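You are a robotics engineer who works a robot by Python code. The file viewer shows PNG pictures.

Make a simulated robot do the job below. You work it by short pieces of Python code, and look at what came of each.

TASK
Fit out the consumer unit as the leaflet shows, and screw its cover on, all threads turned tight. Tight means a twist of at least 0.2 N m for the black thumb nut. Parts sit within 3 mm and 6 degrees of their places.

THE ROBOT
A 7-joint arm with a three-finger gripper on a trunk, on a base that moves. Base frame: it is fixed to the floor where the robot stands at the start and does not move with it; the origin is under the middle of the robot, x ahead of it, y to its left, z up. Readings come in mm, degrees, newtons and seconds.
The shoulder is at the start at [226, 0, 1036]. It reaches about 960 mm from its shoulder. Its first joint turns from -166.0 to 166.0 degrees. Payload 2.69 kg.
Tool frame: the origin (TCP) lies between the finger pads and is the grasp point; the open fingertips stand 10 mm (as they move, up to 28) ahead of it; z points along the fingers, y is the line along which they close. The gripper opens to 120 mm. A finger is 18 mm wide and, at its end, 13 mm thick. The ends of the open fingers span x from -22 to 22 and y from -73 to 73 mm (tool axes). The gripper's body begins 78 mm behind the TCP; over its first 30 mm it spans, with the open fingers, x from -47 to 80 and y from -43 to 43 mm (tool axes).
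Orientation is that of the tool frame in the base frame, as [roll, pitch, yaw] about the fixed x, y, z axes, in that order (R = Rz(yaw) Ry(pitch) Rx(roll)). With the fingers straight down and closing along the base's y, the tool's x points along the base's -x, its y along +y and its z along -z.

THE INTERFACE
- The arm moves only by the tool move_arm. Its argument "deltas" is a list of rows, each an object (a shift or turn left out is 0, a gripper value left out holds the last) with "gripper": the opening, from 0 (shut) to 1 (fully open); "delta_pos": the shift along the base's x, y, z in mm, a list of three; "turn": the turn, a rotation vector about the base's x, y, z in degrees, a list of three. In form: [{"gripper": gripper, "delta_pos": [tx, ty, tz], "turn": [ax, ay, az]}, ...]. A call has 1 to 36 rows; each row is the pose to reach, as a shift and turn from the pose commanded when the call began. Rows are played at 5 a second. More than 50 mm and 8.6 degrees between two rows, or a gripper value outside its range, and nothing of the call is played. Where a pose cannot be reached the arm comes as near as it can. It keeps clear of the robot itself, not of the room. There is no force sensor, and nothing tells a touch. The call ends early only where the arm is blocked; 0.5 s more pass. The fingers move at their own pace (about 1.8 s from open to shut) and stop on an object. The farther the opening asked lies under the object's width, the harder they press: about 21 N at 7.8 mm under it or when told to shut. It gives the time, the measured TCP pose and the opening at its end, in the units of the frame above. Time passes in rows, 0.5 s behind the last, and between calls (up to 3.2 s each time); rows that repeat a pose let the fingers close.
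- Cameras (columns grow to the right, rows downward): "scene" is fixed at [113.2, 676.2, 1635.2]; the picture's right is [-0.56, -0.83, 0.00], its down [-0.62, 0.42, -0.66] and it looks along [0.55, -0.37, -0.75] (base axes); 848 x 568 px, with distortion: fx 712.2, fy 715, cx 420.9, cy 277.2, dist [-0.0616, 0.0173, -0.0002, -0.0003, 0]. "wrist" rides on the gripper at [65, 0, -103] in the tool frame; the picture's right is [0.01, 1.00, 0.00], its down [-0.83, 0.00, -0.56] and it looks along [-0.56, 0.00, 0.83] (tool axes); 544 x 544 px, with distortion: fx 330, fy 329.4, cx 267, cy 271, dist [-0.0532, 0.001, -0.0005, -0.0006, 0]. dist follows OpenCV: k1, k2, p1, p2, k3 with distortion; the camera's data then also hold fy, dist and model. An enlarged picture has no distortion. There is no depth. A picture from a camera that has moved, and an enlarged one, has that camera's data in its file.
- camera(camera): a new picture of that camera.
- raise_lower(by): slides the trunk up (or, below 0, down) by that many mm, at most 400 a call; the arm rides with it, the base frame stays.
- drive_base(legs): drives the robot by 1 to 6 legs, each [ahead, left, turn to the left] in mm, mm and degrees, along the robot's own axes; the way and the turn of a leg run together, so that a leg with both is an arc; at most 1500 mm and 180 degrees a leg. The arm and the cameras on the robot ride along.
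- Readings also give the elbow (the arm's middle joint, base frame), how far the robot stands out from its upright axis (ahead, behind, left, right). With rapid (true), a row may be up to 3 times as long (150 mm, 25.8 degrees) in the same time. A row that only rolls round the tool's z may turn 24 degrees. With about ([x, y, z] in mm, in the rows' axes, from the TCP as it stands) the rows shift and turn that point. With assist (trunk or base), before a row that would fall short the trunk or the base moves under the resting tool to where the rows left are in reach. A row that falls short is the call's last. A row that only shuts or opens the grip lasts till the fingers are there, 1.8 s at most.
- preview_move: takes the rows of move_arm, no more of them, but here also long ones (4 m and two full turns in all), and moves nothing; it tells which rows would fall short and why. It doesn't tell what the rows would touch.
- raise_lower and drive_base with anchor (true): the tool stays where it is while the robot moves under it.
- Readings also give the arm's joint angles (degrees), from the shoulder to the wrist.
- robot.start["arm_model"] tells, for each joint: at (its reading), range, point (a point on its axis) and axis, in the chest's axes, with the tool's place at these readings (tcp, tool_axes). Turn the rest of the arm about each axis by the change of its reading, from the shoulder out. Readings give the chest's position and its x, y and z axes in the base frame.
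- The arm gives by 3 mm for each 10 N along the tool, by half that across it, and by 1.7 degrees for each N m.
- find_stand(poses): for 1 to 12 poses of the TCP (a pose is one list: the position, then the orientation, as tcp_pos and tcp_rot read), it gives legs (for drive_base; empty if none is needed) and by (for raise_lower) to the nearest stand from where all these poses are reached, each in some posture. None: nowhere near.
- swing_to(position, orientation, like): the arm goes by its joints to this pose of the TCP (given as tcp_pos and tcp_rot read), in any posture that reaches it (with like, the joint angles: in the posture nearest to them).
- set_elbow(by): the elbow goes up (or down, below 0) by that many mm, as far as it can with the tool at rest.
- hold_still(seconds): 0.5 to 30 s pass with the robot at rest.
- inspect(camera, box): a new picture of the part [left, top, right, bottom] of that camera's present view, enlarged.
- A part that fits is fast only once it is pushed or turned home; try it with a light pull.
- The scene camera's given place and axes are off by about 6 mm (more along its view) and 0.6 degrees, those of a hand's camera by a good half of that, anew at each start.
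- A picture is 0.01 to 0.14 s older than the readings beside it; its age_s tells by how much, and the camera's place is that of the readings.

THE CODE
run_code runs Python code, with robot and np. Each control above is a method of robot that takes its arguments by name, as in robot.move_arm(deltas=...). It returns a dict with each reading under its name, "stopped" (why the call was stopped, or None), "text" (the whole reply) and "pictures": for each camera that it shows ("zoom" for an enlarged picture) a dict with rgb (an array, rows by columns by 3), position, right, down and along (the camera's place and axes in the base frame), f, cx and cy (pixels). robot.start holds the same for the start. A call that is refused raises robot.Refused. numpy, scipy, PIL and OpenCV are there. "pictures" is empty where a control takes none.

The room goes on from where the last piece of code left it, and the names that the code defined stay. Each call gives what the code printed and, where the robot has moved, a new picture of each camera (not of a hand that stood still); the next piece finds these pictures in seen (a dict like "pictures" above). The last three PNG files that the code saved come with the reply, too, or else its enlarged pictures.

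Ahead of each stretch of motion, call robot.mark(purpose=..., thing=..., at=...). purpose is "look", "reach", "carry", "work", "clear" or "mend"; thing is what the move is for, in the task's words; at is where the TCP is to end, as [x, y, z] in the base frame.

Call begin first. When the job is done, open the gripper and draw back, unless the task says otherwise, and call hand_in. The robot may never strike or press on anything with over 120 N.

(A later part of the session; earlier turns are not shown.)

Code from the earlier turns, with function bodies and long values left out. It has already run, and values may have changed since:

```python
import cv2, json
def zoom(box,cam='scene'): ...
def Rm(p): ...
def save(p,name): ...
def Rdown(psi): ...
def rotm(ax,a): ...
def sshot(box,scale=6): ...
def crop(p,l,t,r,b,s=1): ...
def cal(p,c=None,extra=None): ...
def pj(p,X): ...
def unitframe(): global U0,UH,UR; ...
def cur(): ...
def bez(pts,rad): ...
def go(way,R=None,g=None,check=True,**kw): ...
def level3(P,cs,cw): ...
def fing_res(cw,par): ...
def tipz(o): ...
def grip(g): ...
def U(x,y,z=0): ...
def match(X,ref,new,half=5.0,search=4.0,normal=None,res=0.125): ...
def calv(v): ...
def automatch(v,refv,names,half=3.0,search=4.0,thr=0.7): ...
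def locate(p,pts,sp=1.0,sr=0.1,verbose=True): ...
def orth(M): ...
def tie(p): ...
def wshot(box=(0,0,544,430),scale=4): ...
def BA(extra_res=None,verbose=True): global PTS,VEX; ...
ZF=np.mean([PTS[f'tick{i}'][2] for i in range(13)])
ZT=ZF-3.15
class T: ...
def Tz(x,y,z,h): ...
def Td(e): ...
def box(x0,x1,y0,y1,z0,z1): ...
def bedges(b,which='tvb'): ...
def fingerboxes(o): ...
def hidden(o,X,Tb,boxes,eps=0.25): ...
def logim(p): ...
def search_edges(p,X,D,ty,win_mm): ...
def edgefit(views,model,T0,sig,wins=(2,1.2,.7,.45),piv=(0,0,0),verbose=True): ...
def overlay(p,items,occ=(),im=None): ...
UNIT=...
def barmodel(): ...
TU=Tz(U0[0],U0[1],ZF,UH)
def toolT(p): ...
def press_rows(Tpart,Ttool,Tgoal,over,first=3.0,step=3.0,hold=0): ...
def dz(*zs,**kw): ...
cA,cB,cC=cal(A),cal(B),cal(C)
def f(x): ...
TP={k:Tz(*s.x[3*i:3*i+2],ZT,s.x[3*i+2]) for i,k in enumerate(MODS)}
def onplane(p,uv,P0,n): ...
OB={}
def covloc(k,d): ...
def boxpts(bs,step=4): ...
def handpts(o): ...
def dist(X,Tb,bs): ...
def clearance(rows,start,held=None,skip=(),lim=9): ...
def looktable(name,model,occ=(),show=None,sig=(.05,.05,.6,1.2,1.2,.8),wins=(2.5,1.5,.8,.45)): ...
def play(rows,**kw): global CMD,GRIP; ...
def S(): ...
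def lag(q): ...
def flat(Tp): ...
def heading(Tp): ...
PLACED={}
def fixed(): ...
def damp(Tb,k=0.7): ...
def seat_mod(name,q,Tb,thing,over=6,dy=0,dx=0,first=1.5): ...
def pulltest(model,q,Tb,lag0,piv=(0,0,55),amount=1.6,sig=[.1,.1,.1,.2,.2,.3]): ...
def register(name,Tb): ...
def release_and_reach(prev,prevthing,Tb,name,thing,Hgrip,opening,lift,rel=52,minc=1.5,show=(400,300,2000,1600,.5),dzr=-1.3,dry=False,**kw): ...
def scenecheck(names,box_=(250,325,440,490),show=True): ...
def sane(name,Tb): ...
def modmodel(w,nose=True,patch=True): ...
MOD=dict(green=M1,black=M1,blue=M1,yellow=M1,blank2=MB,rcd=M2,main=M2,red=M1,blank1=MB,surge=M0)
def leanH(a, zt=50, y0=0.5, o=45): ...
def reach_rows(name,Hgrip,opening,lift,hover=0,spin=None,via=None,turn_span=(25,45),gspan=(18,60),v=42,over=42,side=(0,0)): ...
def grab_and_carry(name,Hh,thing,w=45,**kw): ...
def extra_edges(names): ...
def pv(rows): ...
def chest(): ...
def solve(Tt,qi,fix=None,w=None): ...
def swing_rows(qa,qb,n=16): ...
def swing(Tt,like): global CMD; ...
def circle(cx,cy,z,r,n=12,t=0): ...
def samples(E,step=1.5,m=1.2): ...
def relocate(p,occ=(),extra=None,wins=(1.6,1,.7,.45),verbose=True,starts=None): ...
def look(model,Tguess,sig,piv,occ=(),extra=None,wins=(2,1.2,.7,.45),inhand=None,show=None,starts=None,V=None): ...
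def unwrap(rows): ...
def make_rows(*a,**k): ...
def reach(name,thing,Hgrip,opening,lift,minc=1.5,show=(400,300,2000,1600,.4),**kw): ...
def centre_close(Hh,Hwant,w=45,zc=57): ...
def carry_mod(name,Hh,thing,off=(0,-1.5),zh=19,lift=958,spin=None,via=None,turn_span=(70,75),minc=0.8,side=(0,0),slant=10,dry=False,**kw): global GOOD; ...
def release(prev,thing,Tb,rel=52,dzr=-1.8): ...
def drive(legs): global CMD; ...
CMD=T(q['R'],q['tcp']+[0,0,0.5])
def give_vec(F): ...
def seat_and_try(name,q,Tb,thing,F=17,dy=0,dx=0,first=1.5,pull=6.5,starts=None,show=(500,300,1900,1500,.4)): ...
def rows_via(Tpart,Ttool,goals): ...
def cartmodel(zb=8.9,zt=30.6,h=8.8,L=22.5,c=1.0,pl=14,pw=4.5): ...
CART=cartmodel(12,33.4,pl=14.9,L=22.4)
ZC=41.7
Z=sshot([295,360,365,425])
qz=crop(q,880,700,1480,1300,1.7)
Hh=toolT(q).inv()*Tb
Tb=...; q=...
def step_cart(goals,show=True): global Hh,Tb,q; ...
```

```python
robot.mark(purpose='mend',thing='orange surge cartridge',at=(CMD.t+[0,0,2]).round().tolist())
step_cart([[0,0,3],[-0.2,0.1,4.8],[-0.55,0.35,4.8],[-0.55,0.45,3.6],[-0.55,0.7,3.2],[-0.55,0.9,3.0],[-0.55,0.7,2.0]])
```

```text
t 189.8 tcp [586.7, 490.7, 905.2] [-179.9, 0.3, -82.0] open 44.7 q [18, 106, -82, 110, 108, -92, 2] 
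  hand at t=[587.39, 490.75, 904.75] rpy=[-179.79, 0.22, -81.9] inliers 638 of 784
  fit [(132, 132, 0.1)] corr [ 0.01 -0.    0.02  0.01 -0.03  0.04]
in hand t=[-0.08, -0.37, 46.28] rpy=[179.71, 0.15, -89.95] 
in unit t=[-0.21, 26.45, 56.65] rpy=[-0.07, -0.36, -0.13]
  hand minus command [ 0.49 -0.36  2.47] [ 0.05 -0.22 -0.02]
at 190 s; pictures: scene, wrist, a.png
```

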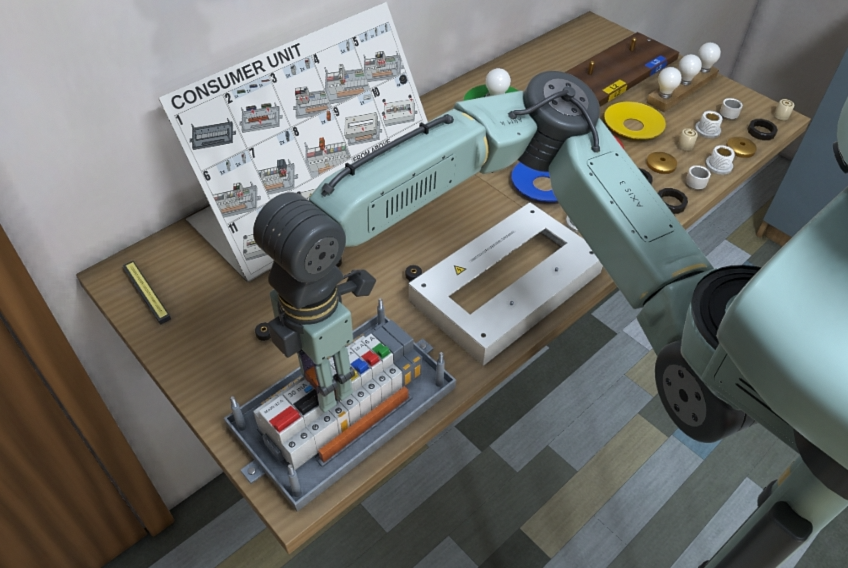

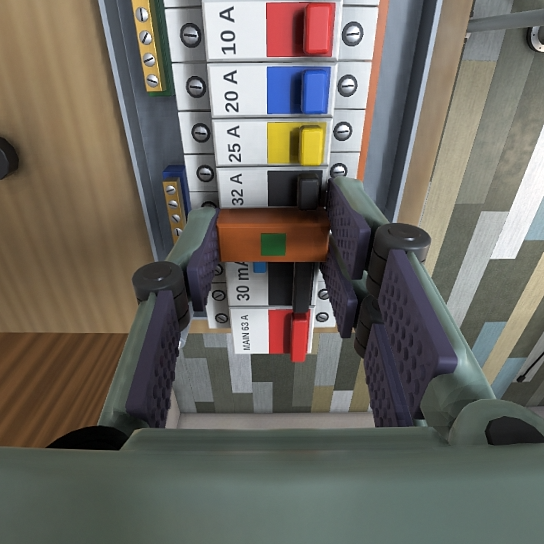

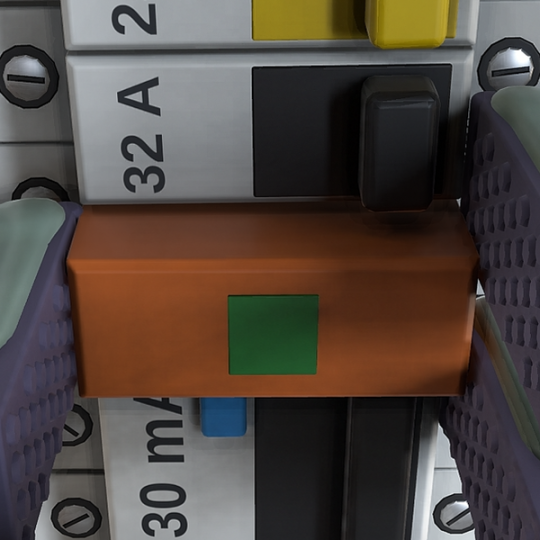

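```python
robot.mark(purpose='clear',thing='orange surge cartridge',at=(CMD.t+[0,0,3]).round().tolist())
d=(UR@[0.45,-0.5,3.0]).tolist(); play([dict(delta_pos=d),dict(delta_pos=d,gripper=52/120)])
V=wshot((0,0,544,430),4); q=relocate(V,fixed()+[(TU*T(t=[0,27,50]),CART['B'])],extra_edges(['black','yellow','blue'])); lag(q)
def cartz(q,zs=(42,44,46,48,50,52,54,56)):
    fo=[(toolT(q),fingerboxes(q['open']))]+fixed(); best=None
    for z_ in zs:
        Tc=edgefit([(q,fo)],CART,TU*T(t=[0,26.8,z_]),[.5,.5,.5,.6,.3,1.5],(1,.6,.4),(0,0,28),verbose=False); sc=(np.abs(np.concatenate(edgefit.last[1]))<.15).mean()
        if best is None or sc>best[0]: best=(sc,Tc)
    print('cartridge',TU.inv()*best[1],round(best[0],2)); return best[1]
Tb=cartz(q)
save(overlay(q,[(CART,Tb,(0,255,255))],[(toolT(q),fingerboxes(52))]+fixed())[700:1300,880:1480],'a.png')
Z=sshot([295,360,365,425]); save(cv2.resize(Z['rgb'],None,fx=1.6,fy=1.6,interpolation=cv2.INTER_CUBIC),'b.png')
```

```text
t 190.5 tcp [586.5, 490.8, 905.2] [-179.8, 0.2, -81.9] open 51.8 q [18, 106, -82, 110, 108, -92, 2] 
  hand at t=[587.1, 490.96, 904.66] rpy=[-179.71, 0.23, -81.83] inliers 640 of 793
  hand minus command [-0.32  0.28 -0.62] [ 0.07 -0.29  0.06]
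cartridge t=[-0.45, 26.57, 41.91] rpy=[0.32, -0.02, 0.01] 0.73
at 191 s; pictures: scene, wrist, a.png, b.png
```

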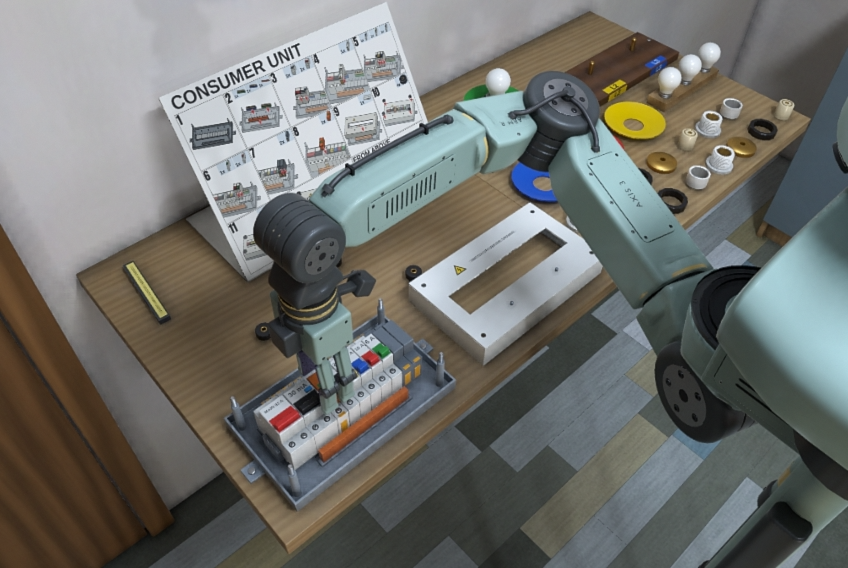

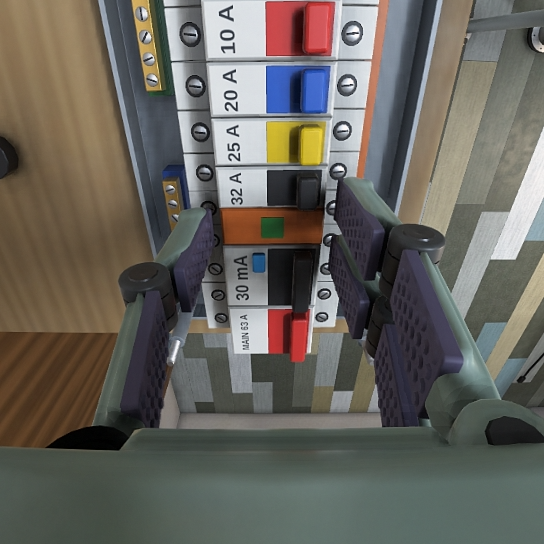

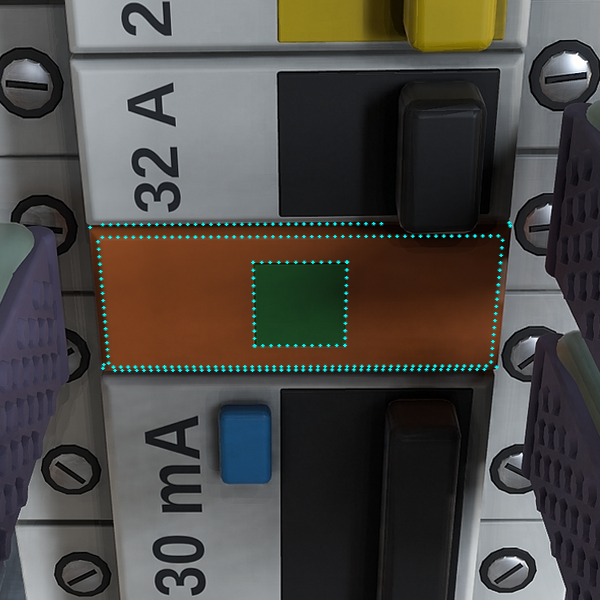

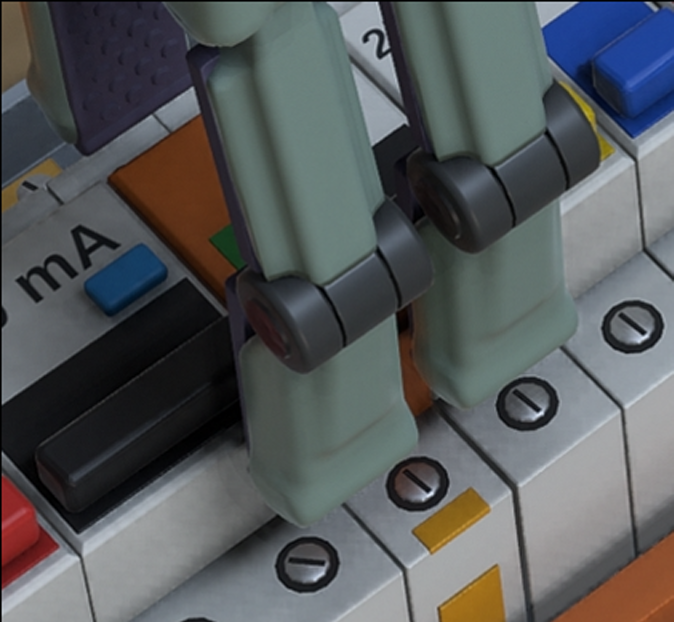

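```python
CMD=T(CMD.R,CMD.t); lagv=q['tcp']-CMD.t
PLACED['cart']=TU*T(t=[-0.3,26.8,41.8]); OB['cart']=(PLACED['cart'],CART['B'])
Rl=UR@rotm([1,0,0],np.radians(-10))@Rdown(-90)
corner=np.array([-9,-26-6.5,tipz(52)])
def at(z): return TU([2.5,30.3,z])-Rl@corner-lagv
robot.mark(purpose='work',thing='orange surge cartridge',at=at(75).round().tolist())
rows=make_rows([CMD.t+[0,0,13],at(88),at(77.5)],Rl,start=S(),v=14,v0=4,v1=2.5,rad=9,turn_span=(6,8))
c=clearance(rows,S(),lim=8)
e=rows[-1]; Rs=CMD.R; gv=lambda F:Rl@(np.array([.15,.15,.3])*(Rl.T@np.array([0,0,F])))
rows+=[dict(e,delta_pos=(np.array(e['delta_pos'])+[0,0,-2.4]+gv(f)).tolist()) for f in(0,-10,-19,-19)]
assert min(v[0] for v in c.values())>1.2
play(rows)
V=wshot((0,0,544,430),4); q=relocate(V,fixed(),extra_edges(['black','yellow','blue']),starts=[(0,0),tuple(((V['tcp']-CMD.t)@UR)[:2])]); lag(q); print('corner',TU.inv()(toolT(q)(corner)).round(2))
Z=sshot([295,360,365,425]); save(cv2.resize(Z['rgb'],None,fx=1.6,fy=1.6,interpolation=cv2.INTER_CUBIC),'b.png')
save(crop(q,500,600,1300,1400,.8),'a.png')
```

```text
5 rows, near: {'rcd': (5.3, 0), 'black': (5.3, 0), 'yellow': (7.9, 0), 'cart': (2.9, 4)}
t 192.5 tcp [558.3, 487.0, 907.2] [-179.1, -9.8, -82.0] open 53.0 q [12, 110, -85, 110, 111, -98, 7] 
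   start 0 0 inliers 669 of 913 [-0.54 -0.5   0.25]
   start -0.5448695529551404 1.4448784900077662 inliers 528 of 789 [-0.51  0.97  0.3 ]
  hand at t=[558.56, 487.73, 906.73] rpy=[-179.12, -9.76, -82.07] inliers 669 of 913
  hand minus command [-0.28  1.93  6.32] [ 0.36 -0.82 -0.09]
corner [ 3.21 31.49 76.94]
at 193 s; pictures: scene, wrist, b.png, a.png
```

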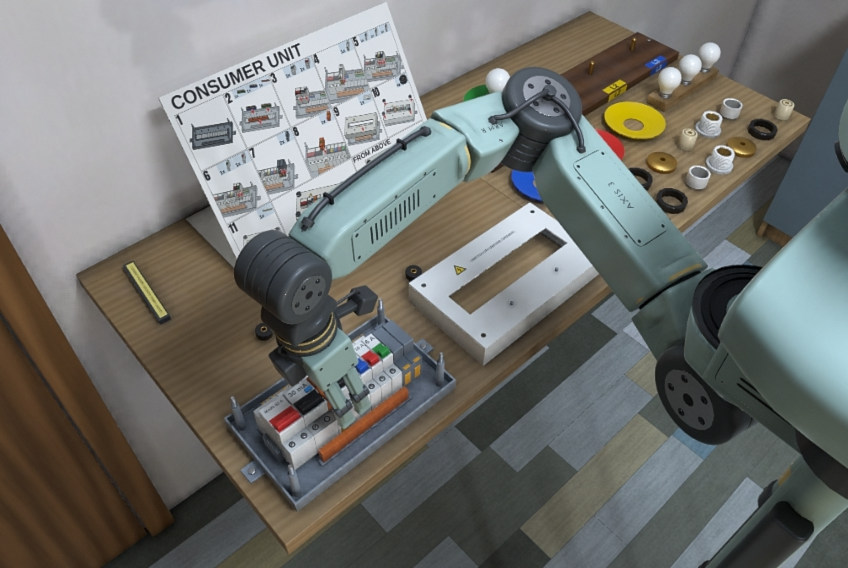

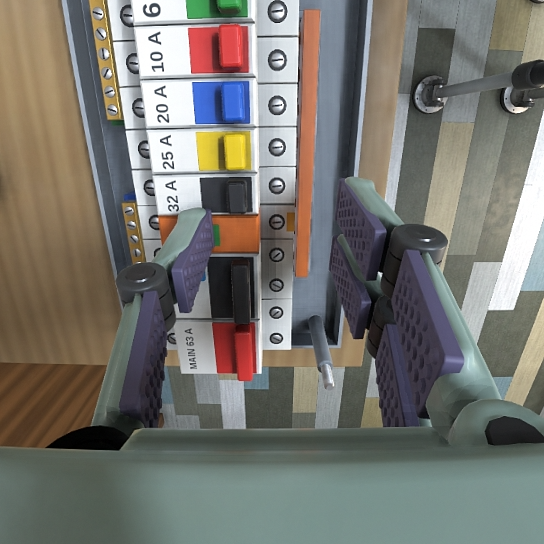

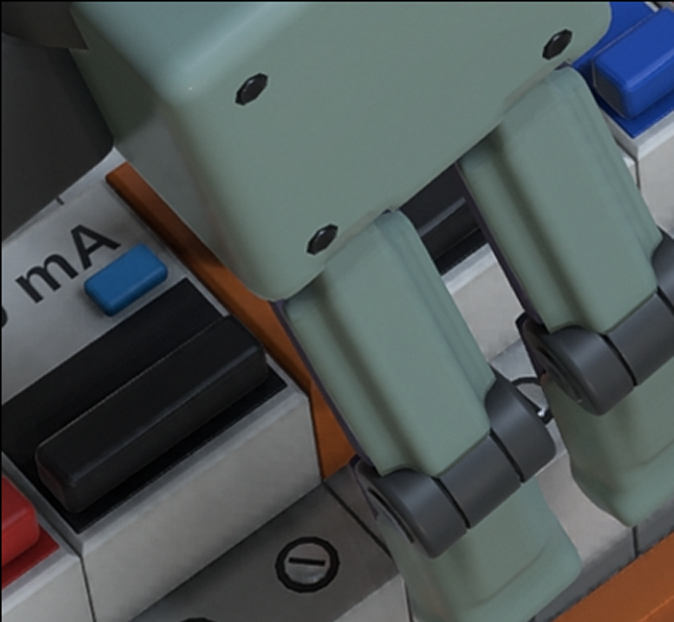

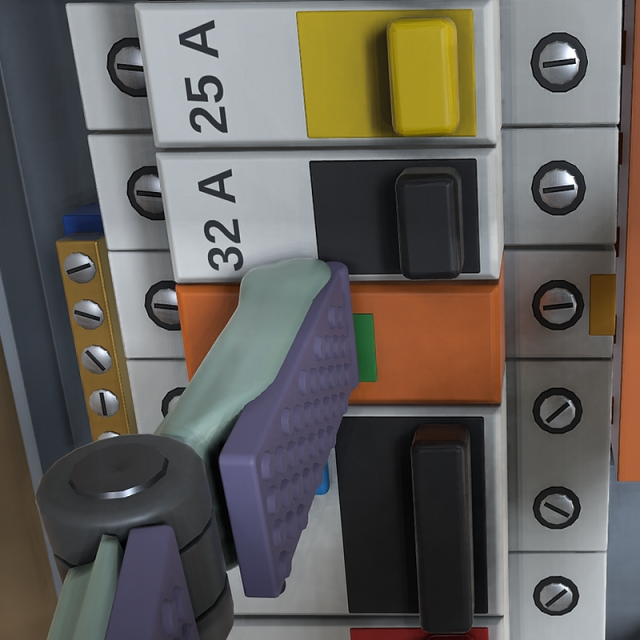

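```python
def covermodel(h=40.4,wx=23.1,wy=108.9):
    E=bedges(box(-79.9,79.9,-134.9,134.9,0.2,h-0.25))+bedges(box(-wx,wx,-wy,wy,0,h),'t')
    for sx in(-1,1):
        for sy in(-1,1): E+=circle(sx*62,sy*121,h,3.9,12)
    return dict(B=[box(-80,-wx,-135,135,h-2.5,h-.3),box(wx,80,-135,135,h-2.5,h-.3),box(-wx,wx,wy,135,h-2.5,h-.3),box(-wx,wx,-135,-wy,h-2.5,h-.3),box(-80,-77,-135,135,0,h-.3),box(77,80,-135,135,0,h-.3),box(-80,80,132,135,0,h-.3),box(-80,80,-135,-132,0,h-.3)],E=E)
COV=covermodel(); MOD['cover']=COV
Zc=sshot([400,195,612,372]); cz=cal(Zc); arm=[(toolT(q),[box(-70,90,-50,50,-300,30)])]
Tc=edgefit([(cC,[])],COV,TP['cover'],[.02,.02,.5,1,1,1],(1.5,1,.6,.4)); print(Tc,Tc.t[2]-ZT)
zp=zoom([500,292,524,314]); zp['cam']='scene'
im=overlay(cC,[(COV,Tc,(255,0,255))]); save(cv2.resize(im[250:1300,400:1700],None,fx=.75,fy=.75,interpolation=cv2.INTER_AREA),'a.png')
pp=crop(cC,1030,855,1095,920,8); save(pp,'b.png')
print(pj(pp,Tc(np.array([[-50,50,40.4],[-50,50,45.4],[-50,50,46.4]]))).round(), 'px/mm',pp['f']/((Tc([-50,50,40])-pp['position'])@pp['along']))
```

```text
fit [(1080, 1313, 0.01)] corr [-0.01 -0.    0.07  0.15 -0.01  1.39]
t=[637.6, 143.55, 800.07] rpy=[-0.01, -0.0, 8.1] 1.3884867110300547
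[[253. 311.]
 [271. 205.]
 [275. 183.]] px/mm 33.0175571390394
at 193 s; pictures: a.png, b.png
```

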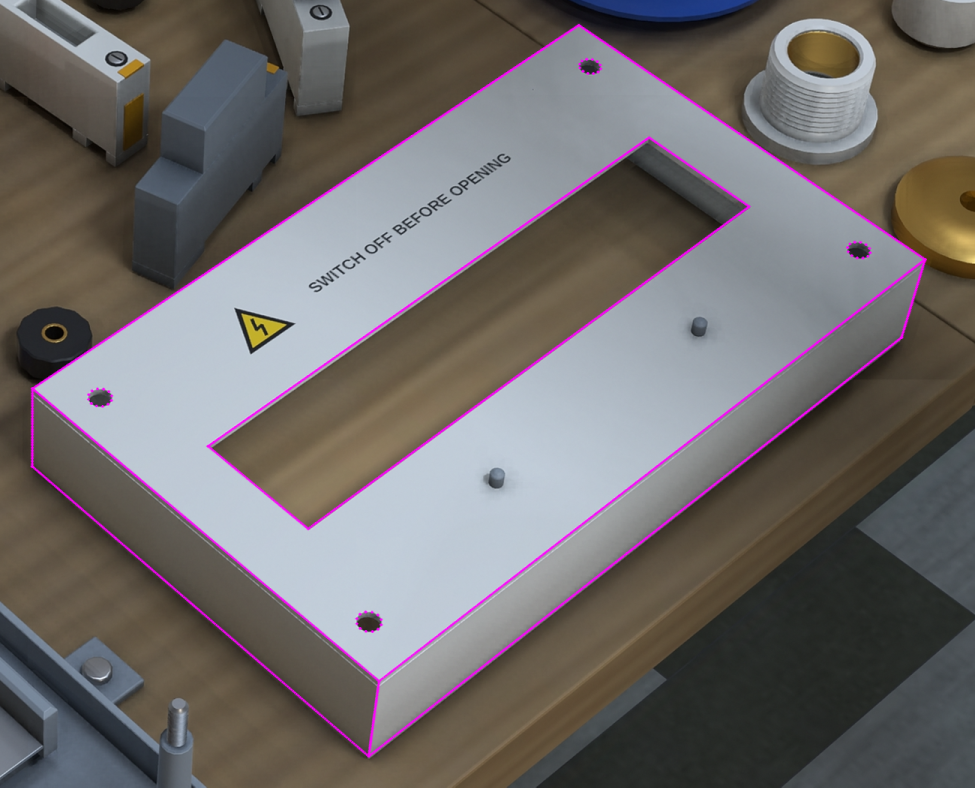

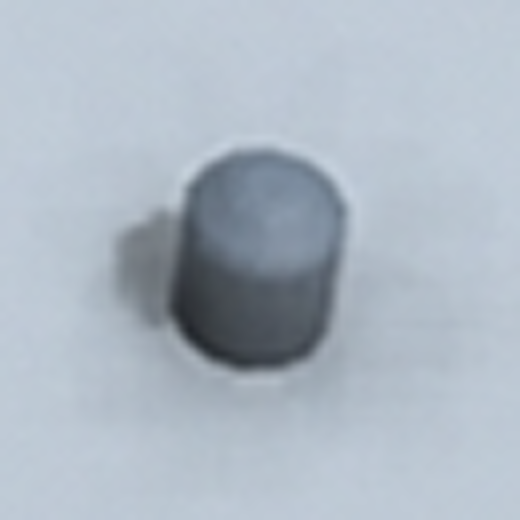

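```python
TP['cover']=Tc; OB['cover']=(Tc,COV['B']+[box(-52.5,-47.5,s*50-2.5,s*50+2.5,40,46) for s in(-1,1)])
def Hcov(z): return T(Rdown(180),[-56.5,0,40.4+z]).inv()
Tg=Tc*Hcov(12.7+9).inv()
robot.mark(purpose='reach',thing='cover',at=(Tc*Hcov(16).inv()).t.round().tolist())
rows=make_rows([CMD.t+[0,0,38],Tg.t+[0,60,62],Tg.t],Tg.R,114,start=S(),v=38,v1=2,rad=30,turn_span=(25,30),grip_span=(25,120))
c=clearance(rows[1:],S(),lim=12); assert pv(rows)
play(rows)
V=wshot((0,0,544,430),4); q=cal(V); lag(q); fo=[(toolT(q),fingerboxes(114))]
Tf=edgefit([(q,fo)],COV,Tc,[.1,.1,.4,1.5,1.5,1.5],(3,2,1.2,.7,.45),(-50,0,40)); print('world',Tf,'\ntool in cover',Tf.inv()*toolT(q))
im=overlay(q,[(COV,Tf,(255,0,255)),(dict(B=[],E=circle(-50,50,44.7,2.5)+circle(-50,-50,44.7,2.5)),Tf,(255,0,0))],fo); save(cv2.resize(im[200:1700],None,fx=.6,fy=.6,interpolation=cv2.INTER_AREA),'a.png')
```

```text
15 rows, near: {'black': (6.8, 0), 'cart': (6.3, 0), 'cover': (5.6, 14)}
16 every row is in reach
t 196.2 tcp [582.7, 135.3, 862.9] [-179.9, 0.1, -171.8] open 113.5 q [83, 101, -77, 139, 107, -90, 55] 
  hand minus command [ 0.98 -0.35  0.67] [-0.03 -0.07  0.03]
  fit [(641, 657, 0.07)] corr [-0.14 -0.16  0.02  0.19 -2.05 -0.04]
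world t=[638.2, 141.49, 800.16] rpy=[-0.15, -0.16, 8.12] 
tool in cover t=[-55.71, 1.51, 62.83] rpy=[179.9, -0.09, -179.99]
at 196 s; pictures: scene, wrist, a.png
```

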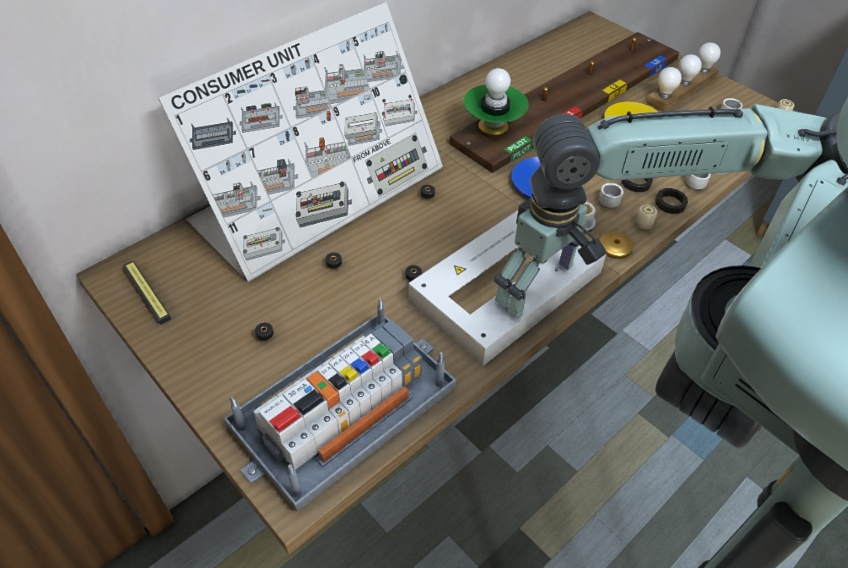

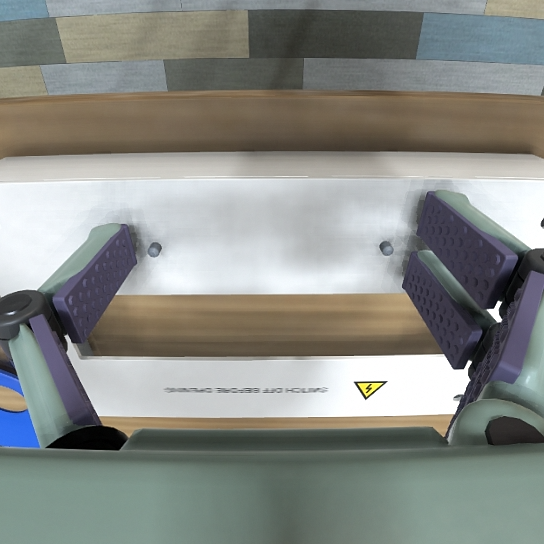

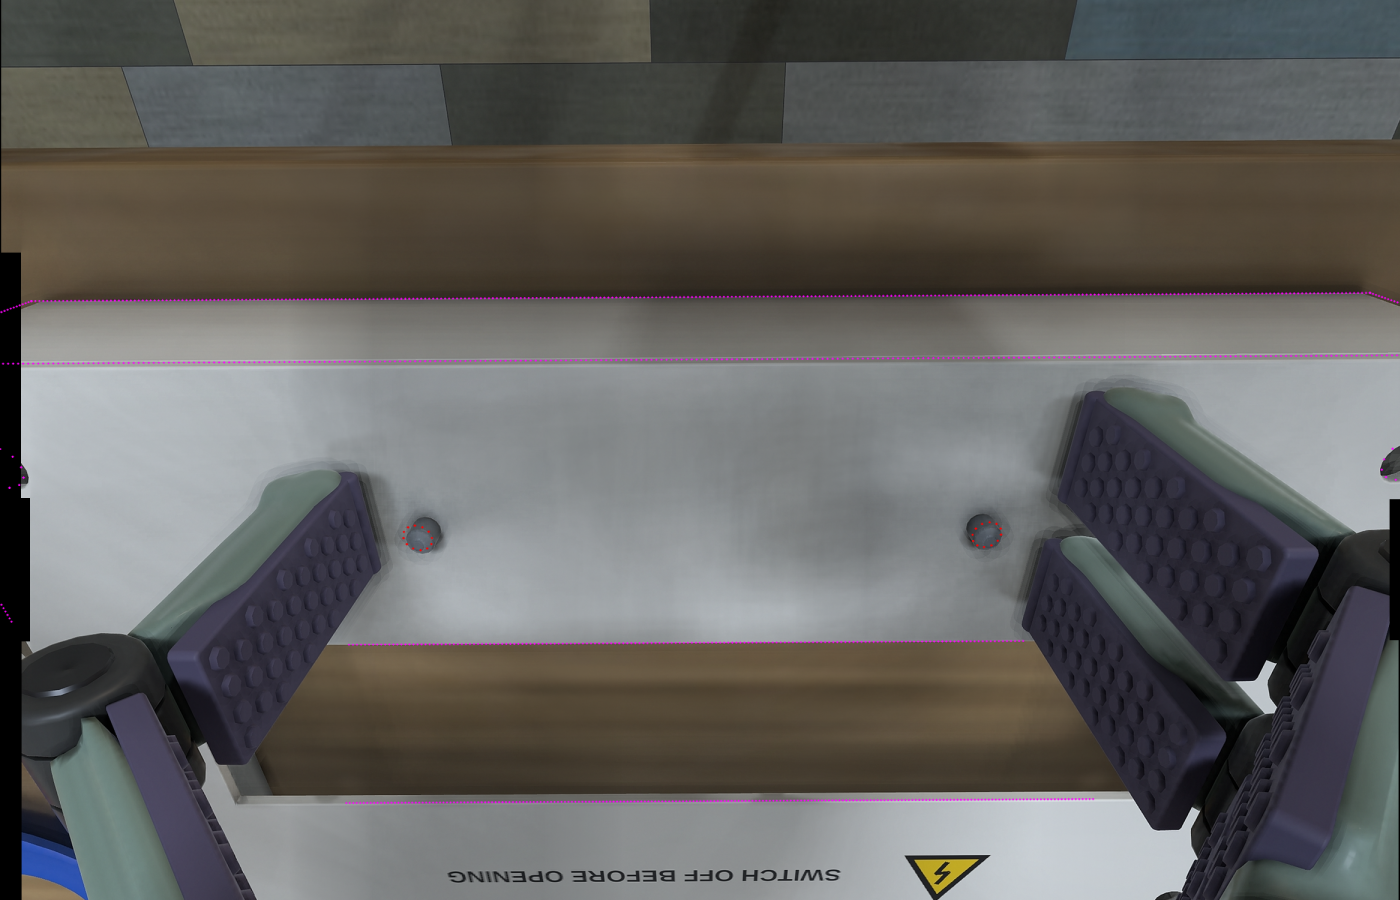

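```python
Hc0=toolT(q).inv()*Tf; z_before=(Tf.inv()*toolT(q)).t
d=Tf.R@[-0.8,-1.2,-7.5]
play([dict(delta_pos=(d*[1,1,.4]).tolist()),dict(delta_pos=(d*[1,1,.8]).tolist()),dict(delta_pos=d.tolist()),dict(delta_pos=d.tolist(),gripper=0)])
def lookcover(Hguess,sig=(.3,.5,.3,1,1,1.5),wins=(2,1.2,.7,.45),show=(0,200,2330,1700,.45),reloc=False):
    V=wshot((0,0,544,430),4); q=cal(V); fo=[(toolT(q),fingerboxes(V['open']))]
    Tf=edgefit([(q,fo)],COV,toolT(q)*Hguess,sig,wins,(-50,0,40)); print('world',Tf,'\ntool in cover',Tf.inv()*toolT(q)); lag(q)
    im=overlay(q,[(COV,Tf,(255,0,255))],fo); l,t,r,b,s=show; save(cv2.resize(im[t:b,l:r],None,fx=s,fy=s,interpolation=cv2.INTER_AREA),'a.png')
    return q,Tf
q,Tf=lookcover(Hcov(16))
Z=sshot([470,225,600,335]); save(Z,'b.png')
```

```text
t 198.0 tcp [581.5, 135.1, 860.6] [-179.9, 0.1, -171.9] open 104.8 q [84, 101, -78, 139, 106, -90, 55] 
  fit [(604, 622, 0.05)] corr [-0.13 -0.06  0.09  0.61 -0.   -2.61]
world t=[638.1, 142.52, 801.3] rpy=[-0.17, -0.23, 8.19] 
tool in cover t=[-57.09, -0.03, 59.02] rpy=[179.87, -0.06, 179.91]
  hand minus command [0.27 0.22 5.43] [-0.01 -0.17 -0.  ]
at 198 s; pictures: scene, wrist, a.png, b.png
```

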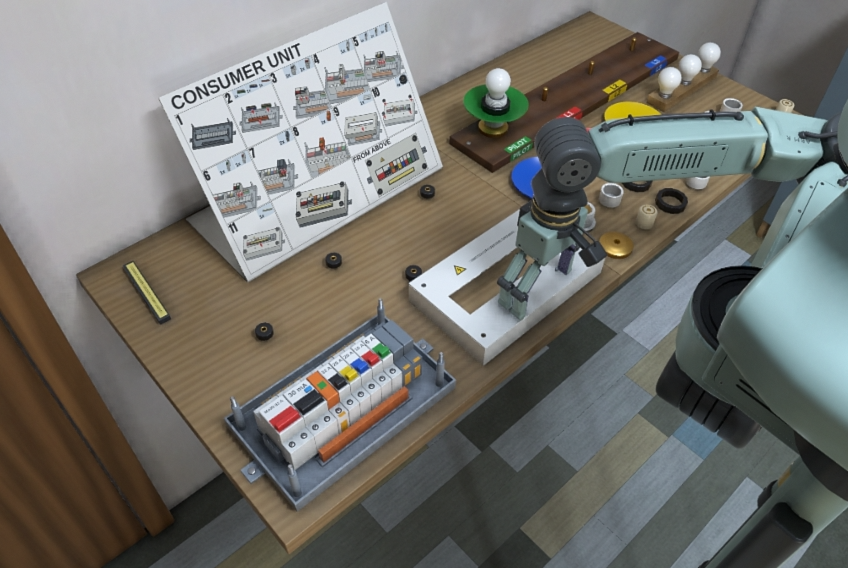

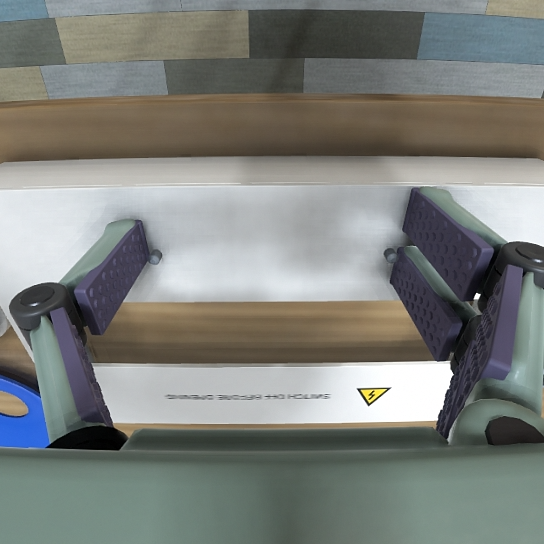

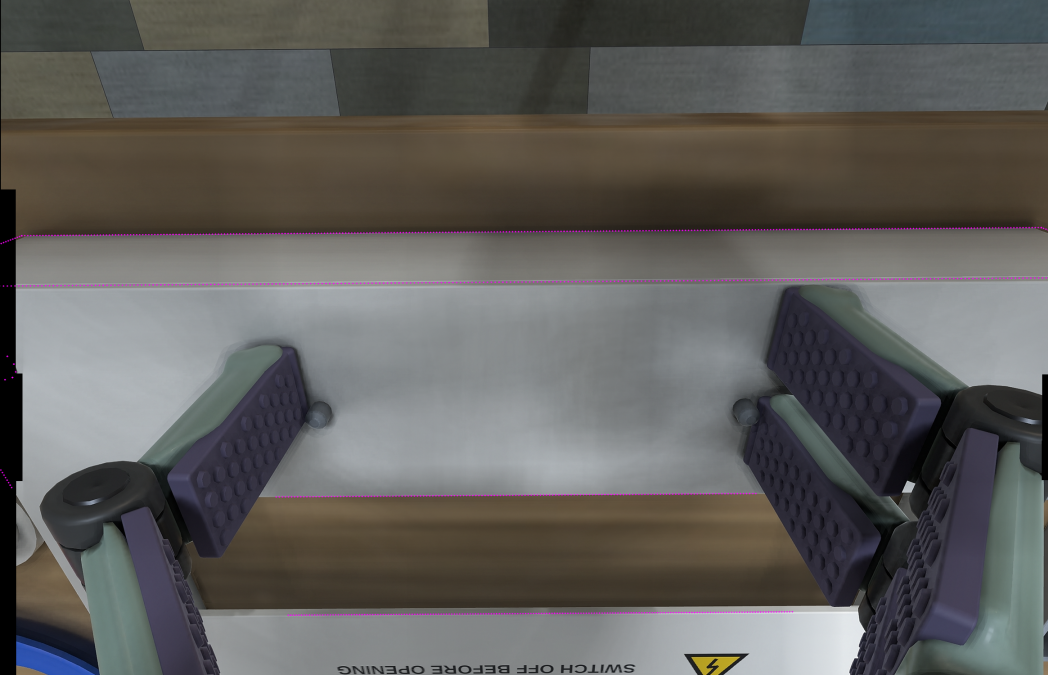

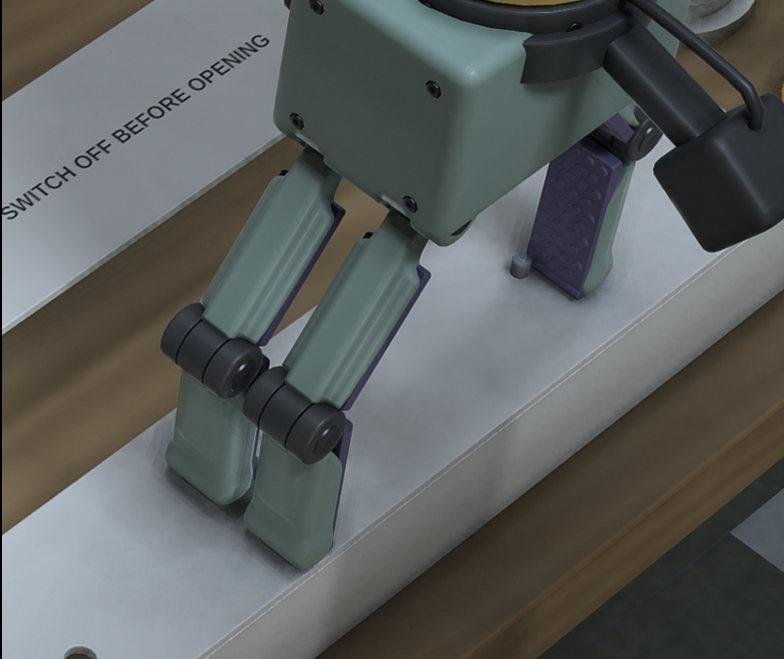

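```python
Hc=toolT(q).inv()*Tf
robot.mark(purpose='carry',thing='cover',at=U(-57,0,876).round().tolist())
dz(2.5,5,7.5,10,12)
q,Tf=lookcover(Hc,sig=(.5,2,.3,1,.5,1.5),show=(0,200,2330,1700,.35))
Z=sshot([400,195,612,372]); cz=cal(Z); arm=[(toolT(q),fingerboxes(105)+[box(-70,90,-50,50,-300,-78)])]
Ts=edgefit([(cz,arm)],COV,Tf,[.7,1,.3,1.5,1.5,1.5],(3,2,1.2,.7,.45),(-50,0,40)); print('scene',Ts)
save(cv2.resize(Z['rgb'],None,fx=.6,fy=.6,interpolation=cv2.INTER_AREA),'b.png')
```

```text
t 199.4 tcp [581.3, 135.2, 868.2] [180.0, -0.1, -171.9] open 104.8 q [84, 101, -76, 138, 108, -91, 55] 
  fit [(606, 623, 0.05)] corr [ 0.   -0.02  0.01 -0.    0.02 -0.11]
world t=[636.84, 143.4, 809.51] rpy=[-0.09, 0.01, 8.2] 
tool in cover t=[-57.09, -0.05, 59.13] rpy=[179.88, -0.07, 179.91]
  hand minus command [-0.72  1.01  1.98] [0.03 0.09 0.01]
  fit [(689, 789, 0.1)] corr [ 1.09 -0.25  0.29 -1.46  2.6   0.76]
scene t=[635.04, 146.79, 810.49] rpy=[0.99, -0.24, 8.49]
at 199 s; pictures: scene, wrist, a.png, b.png
```

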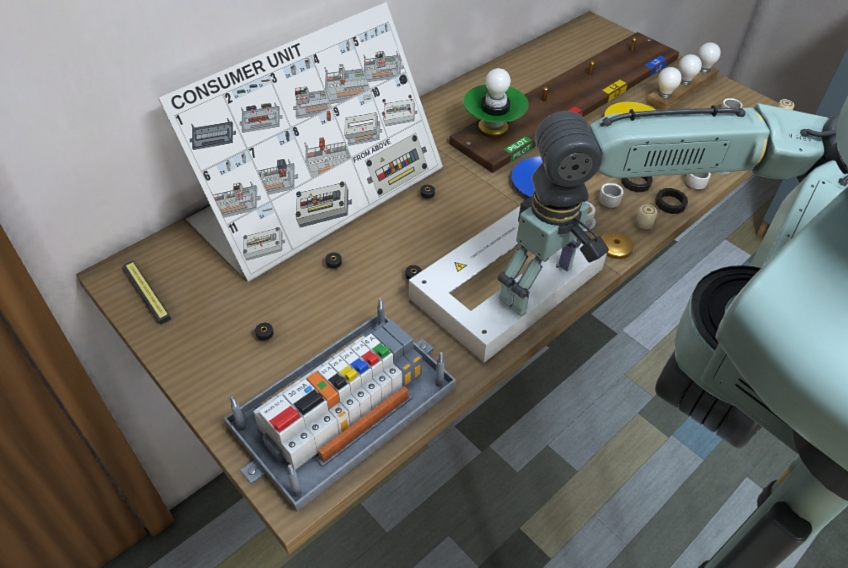

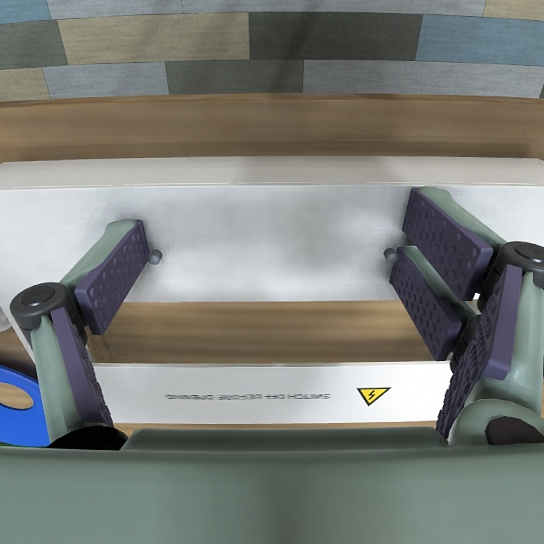

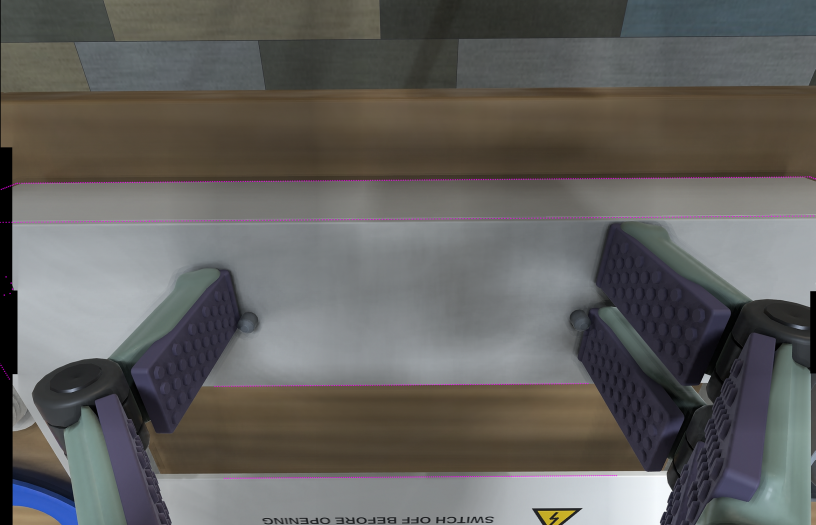

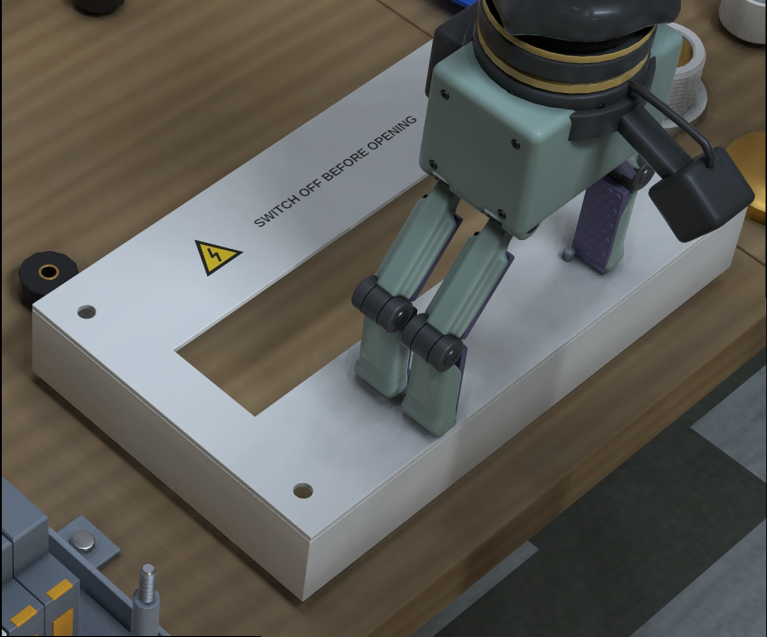

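```python
Hc=toolT(q).inv()*Tf; OB.pop('cover')
Tg=TU*T(t=[0,0,46])*Hc.inv(); zt=ZF+97+59.1
rows=make_rows([np.r_[CMD.t[:2],zt+2],np.r_[Tg.t[:2],zt+2],Tg.t],Tg.R,start=S(),v=30,acc=6,v0=4,v1=2,rad=22)
c=clearance(rows,S(),(Hc,COV['B']),lim=15); assert pv(rows) and min(v[0] for v in c.values())>1.5
play(rows)
def lookcover2(Hguess,show=True):
    V=wshot((0,0,544,430),4); g=toolT(cal(V))*Hguess
    d=(V['tcp']-CMD.t)@UR
    q=relocate(V,[(g,COV['B'])]+fixed(),extra_edges(list(k for k in PLACED if k!='cart')),starts=[(0,0),(d[0],d[1])])
    fo=[(toolT(q),fingerboxes(V['open']))]
    Tf=edgefit([(q,fo+fixed())],COV,toolT(q)*Hguess,(.2,.3,.2,.4,.4,.5),(1,.7,.45),(-50,0,40)); print('wrist: in unit',TU.inv()*Tf,'\ntool in cover',Tf.inv()*toolT(q)); lag(q)
    im=overlay(q,[(UNIT,TU,(0,255,255))],fo+fixed()+[(Tf,COV['B'])])
    for n in PLACED: im=overlay(q,[(MOD[n],PLACED[n],(255,255,0))],fo+[OB[k] for k in PLACED if k!=n]+[(Tf,COV['B'])],im)
    im=overlay(q,[(COV,Tf,(255,0,255))],fo+fixed(),im); save(cv2.resize(im[300:1750],None,fx=.55,fy=.55,interpolation=cv2.INTER_AREA),'a.png')
    Z=sshot([200,270,470,520],5); z=cal(Z); arm=[(toolT(q),fingerboxes(105)+[box(-70,90,-50,50,-300,-78)])]
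    Tu=edgefit([(z,arm+fixed()+[(Tf,COV['B'])])],UNIT,TU,[.01,.01,.03,.4,.4,.05],wins=(1,.6,.4),verbose=False); C_=TU*Tu.inv(); z['position']=C_(z['position']); z['right'],z['down'],z['along']=Rm(z)@C_.R.T
    Ts=edgefit([(z,arm+fixed()),(q,fo+fixed())],COV,Tf,[.3,.3,.3,1,1,.7],(1.5,1,.7,.45),(0,0,40)); print('both: in unit',TU.inv()*Ts)
    save(cv2.resize(overlay(z,[(COV,Ts,(255,0,255))],arm+fixed()),None,fx=.8,fy=.8,interpolation=cv2.INTER_AREA),'b.png')
    return q,Tf,Ts
q,Tf,Ts=lookcover2(Hc)
```

```text
21 rows, near: {'unit': (6.0, 20), 'main': (3.8, 20), 'rcd': (3.8, 20), 'black': (3.6, 20), 'yellow': (3.5, 20), 'blue': (4.1, 20), 'red': (3.7, 20), 'green': (3.4, 20), 'blank2': (9.1, 20), 'blank1': (9.0, 20), 'cart': (8.8, 20)}
21 every row is in reach
t 204.0 tcp [534.6, 458.2, 907.0] [180.0, -0.1, -171.9] open 104.8 q [22, 106, -78, 122, 110, -91, 100] 
   start 0 0 inliers 450 of 521 [-1.16 -0.07 -0.59]
   start -0.34634796268812795 1.4521925597412744 inliers 509 of 667 [-1.33  1.53  0.2 ]
  hand at t=[536.35, 456.82, 906.97] rpy=[-179.95, -0.04, -171.94] inliers 509 of 667
  fit [(605, 623, 0.06)] corr [ 0.01  0.06 -0.01 -0.01 -0.02  0.  ]
wrist: in unit t=[0.97, -0.29, 45.99] rpy=[-0.16, 0.03, -0.03] 
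tool in cover t=[-57.1, -0.03, 59.12] rpy=[179.89, -0.02, 179.91]
  hand minus command [0.99 0.07 0.01] [-0.16 -0.06 -0.02]
  fit [(504, 691, 0.09), (581, 626, 0.07)] corr [ 0.36 -0.05  0.08 -0.04  1.55  0.08]
both: in unit t=[0.97, 1.51, 46.07] rpy=[0.2, -0.03, 0.05]
at 204 s; pictures: scene, wrist, a.png, b.png
```

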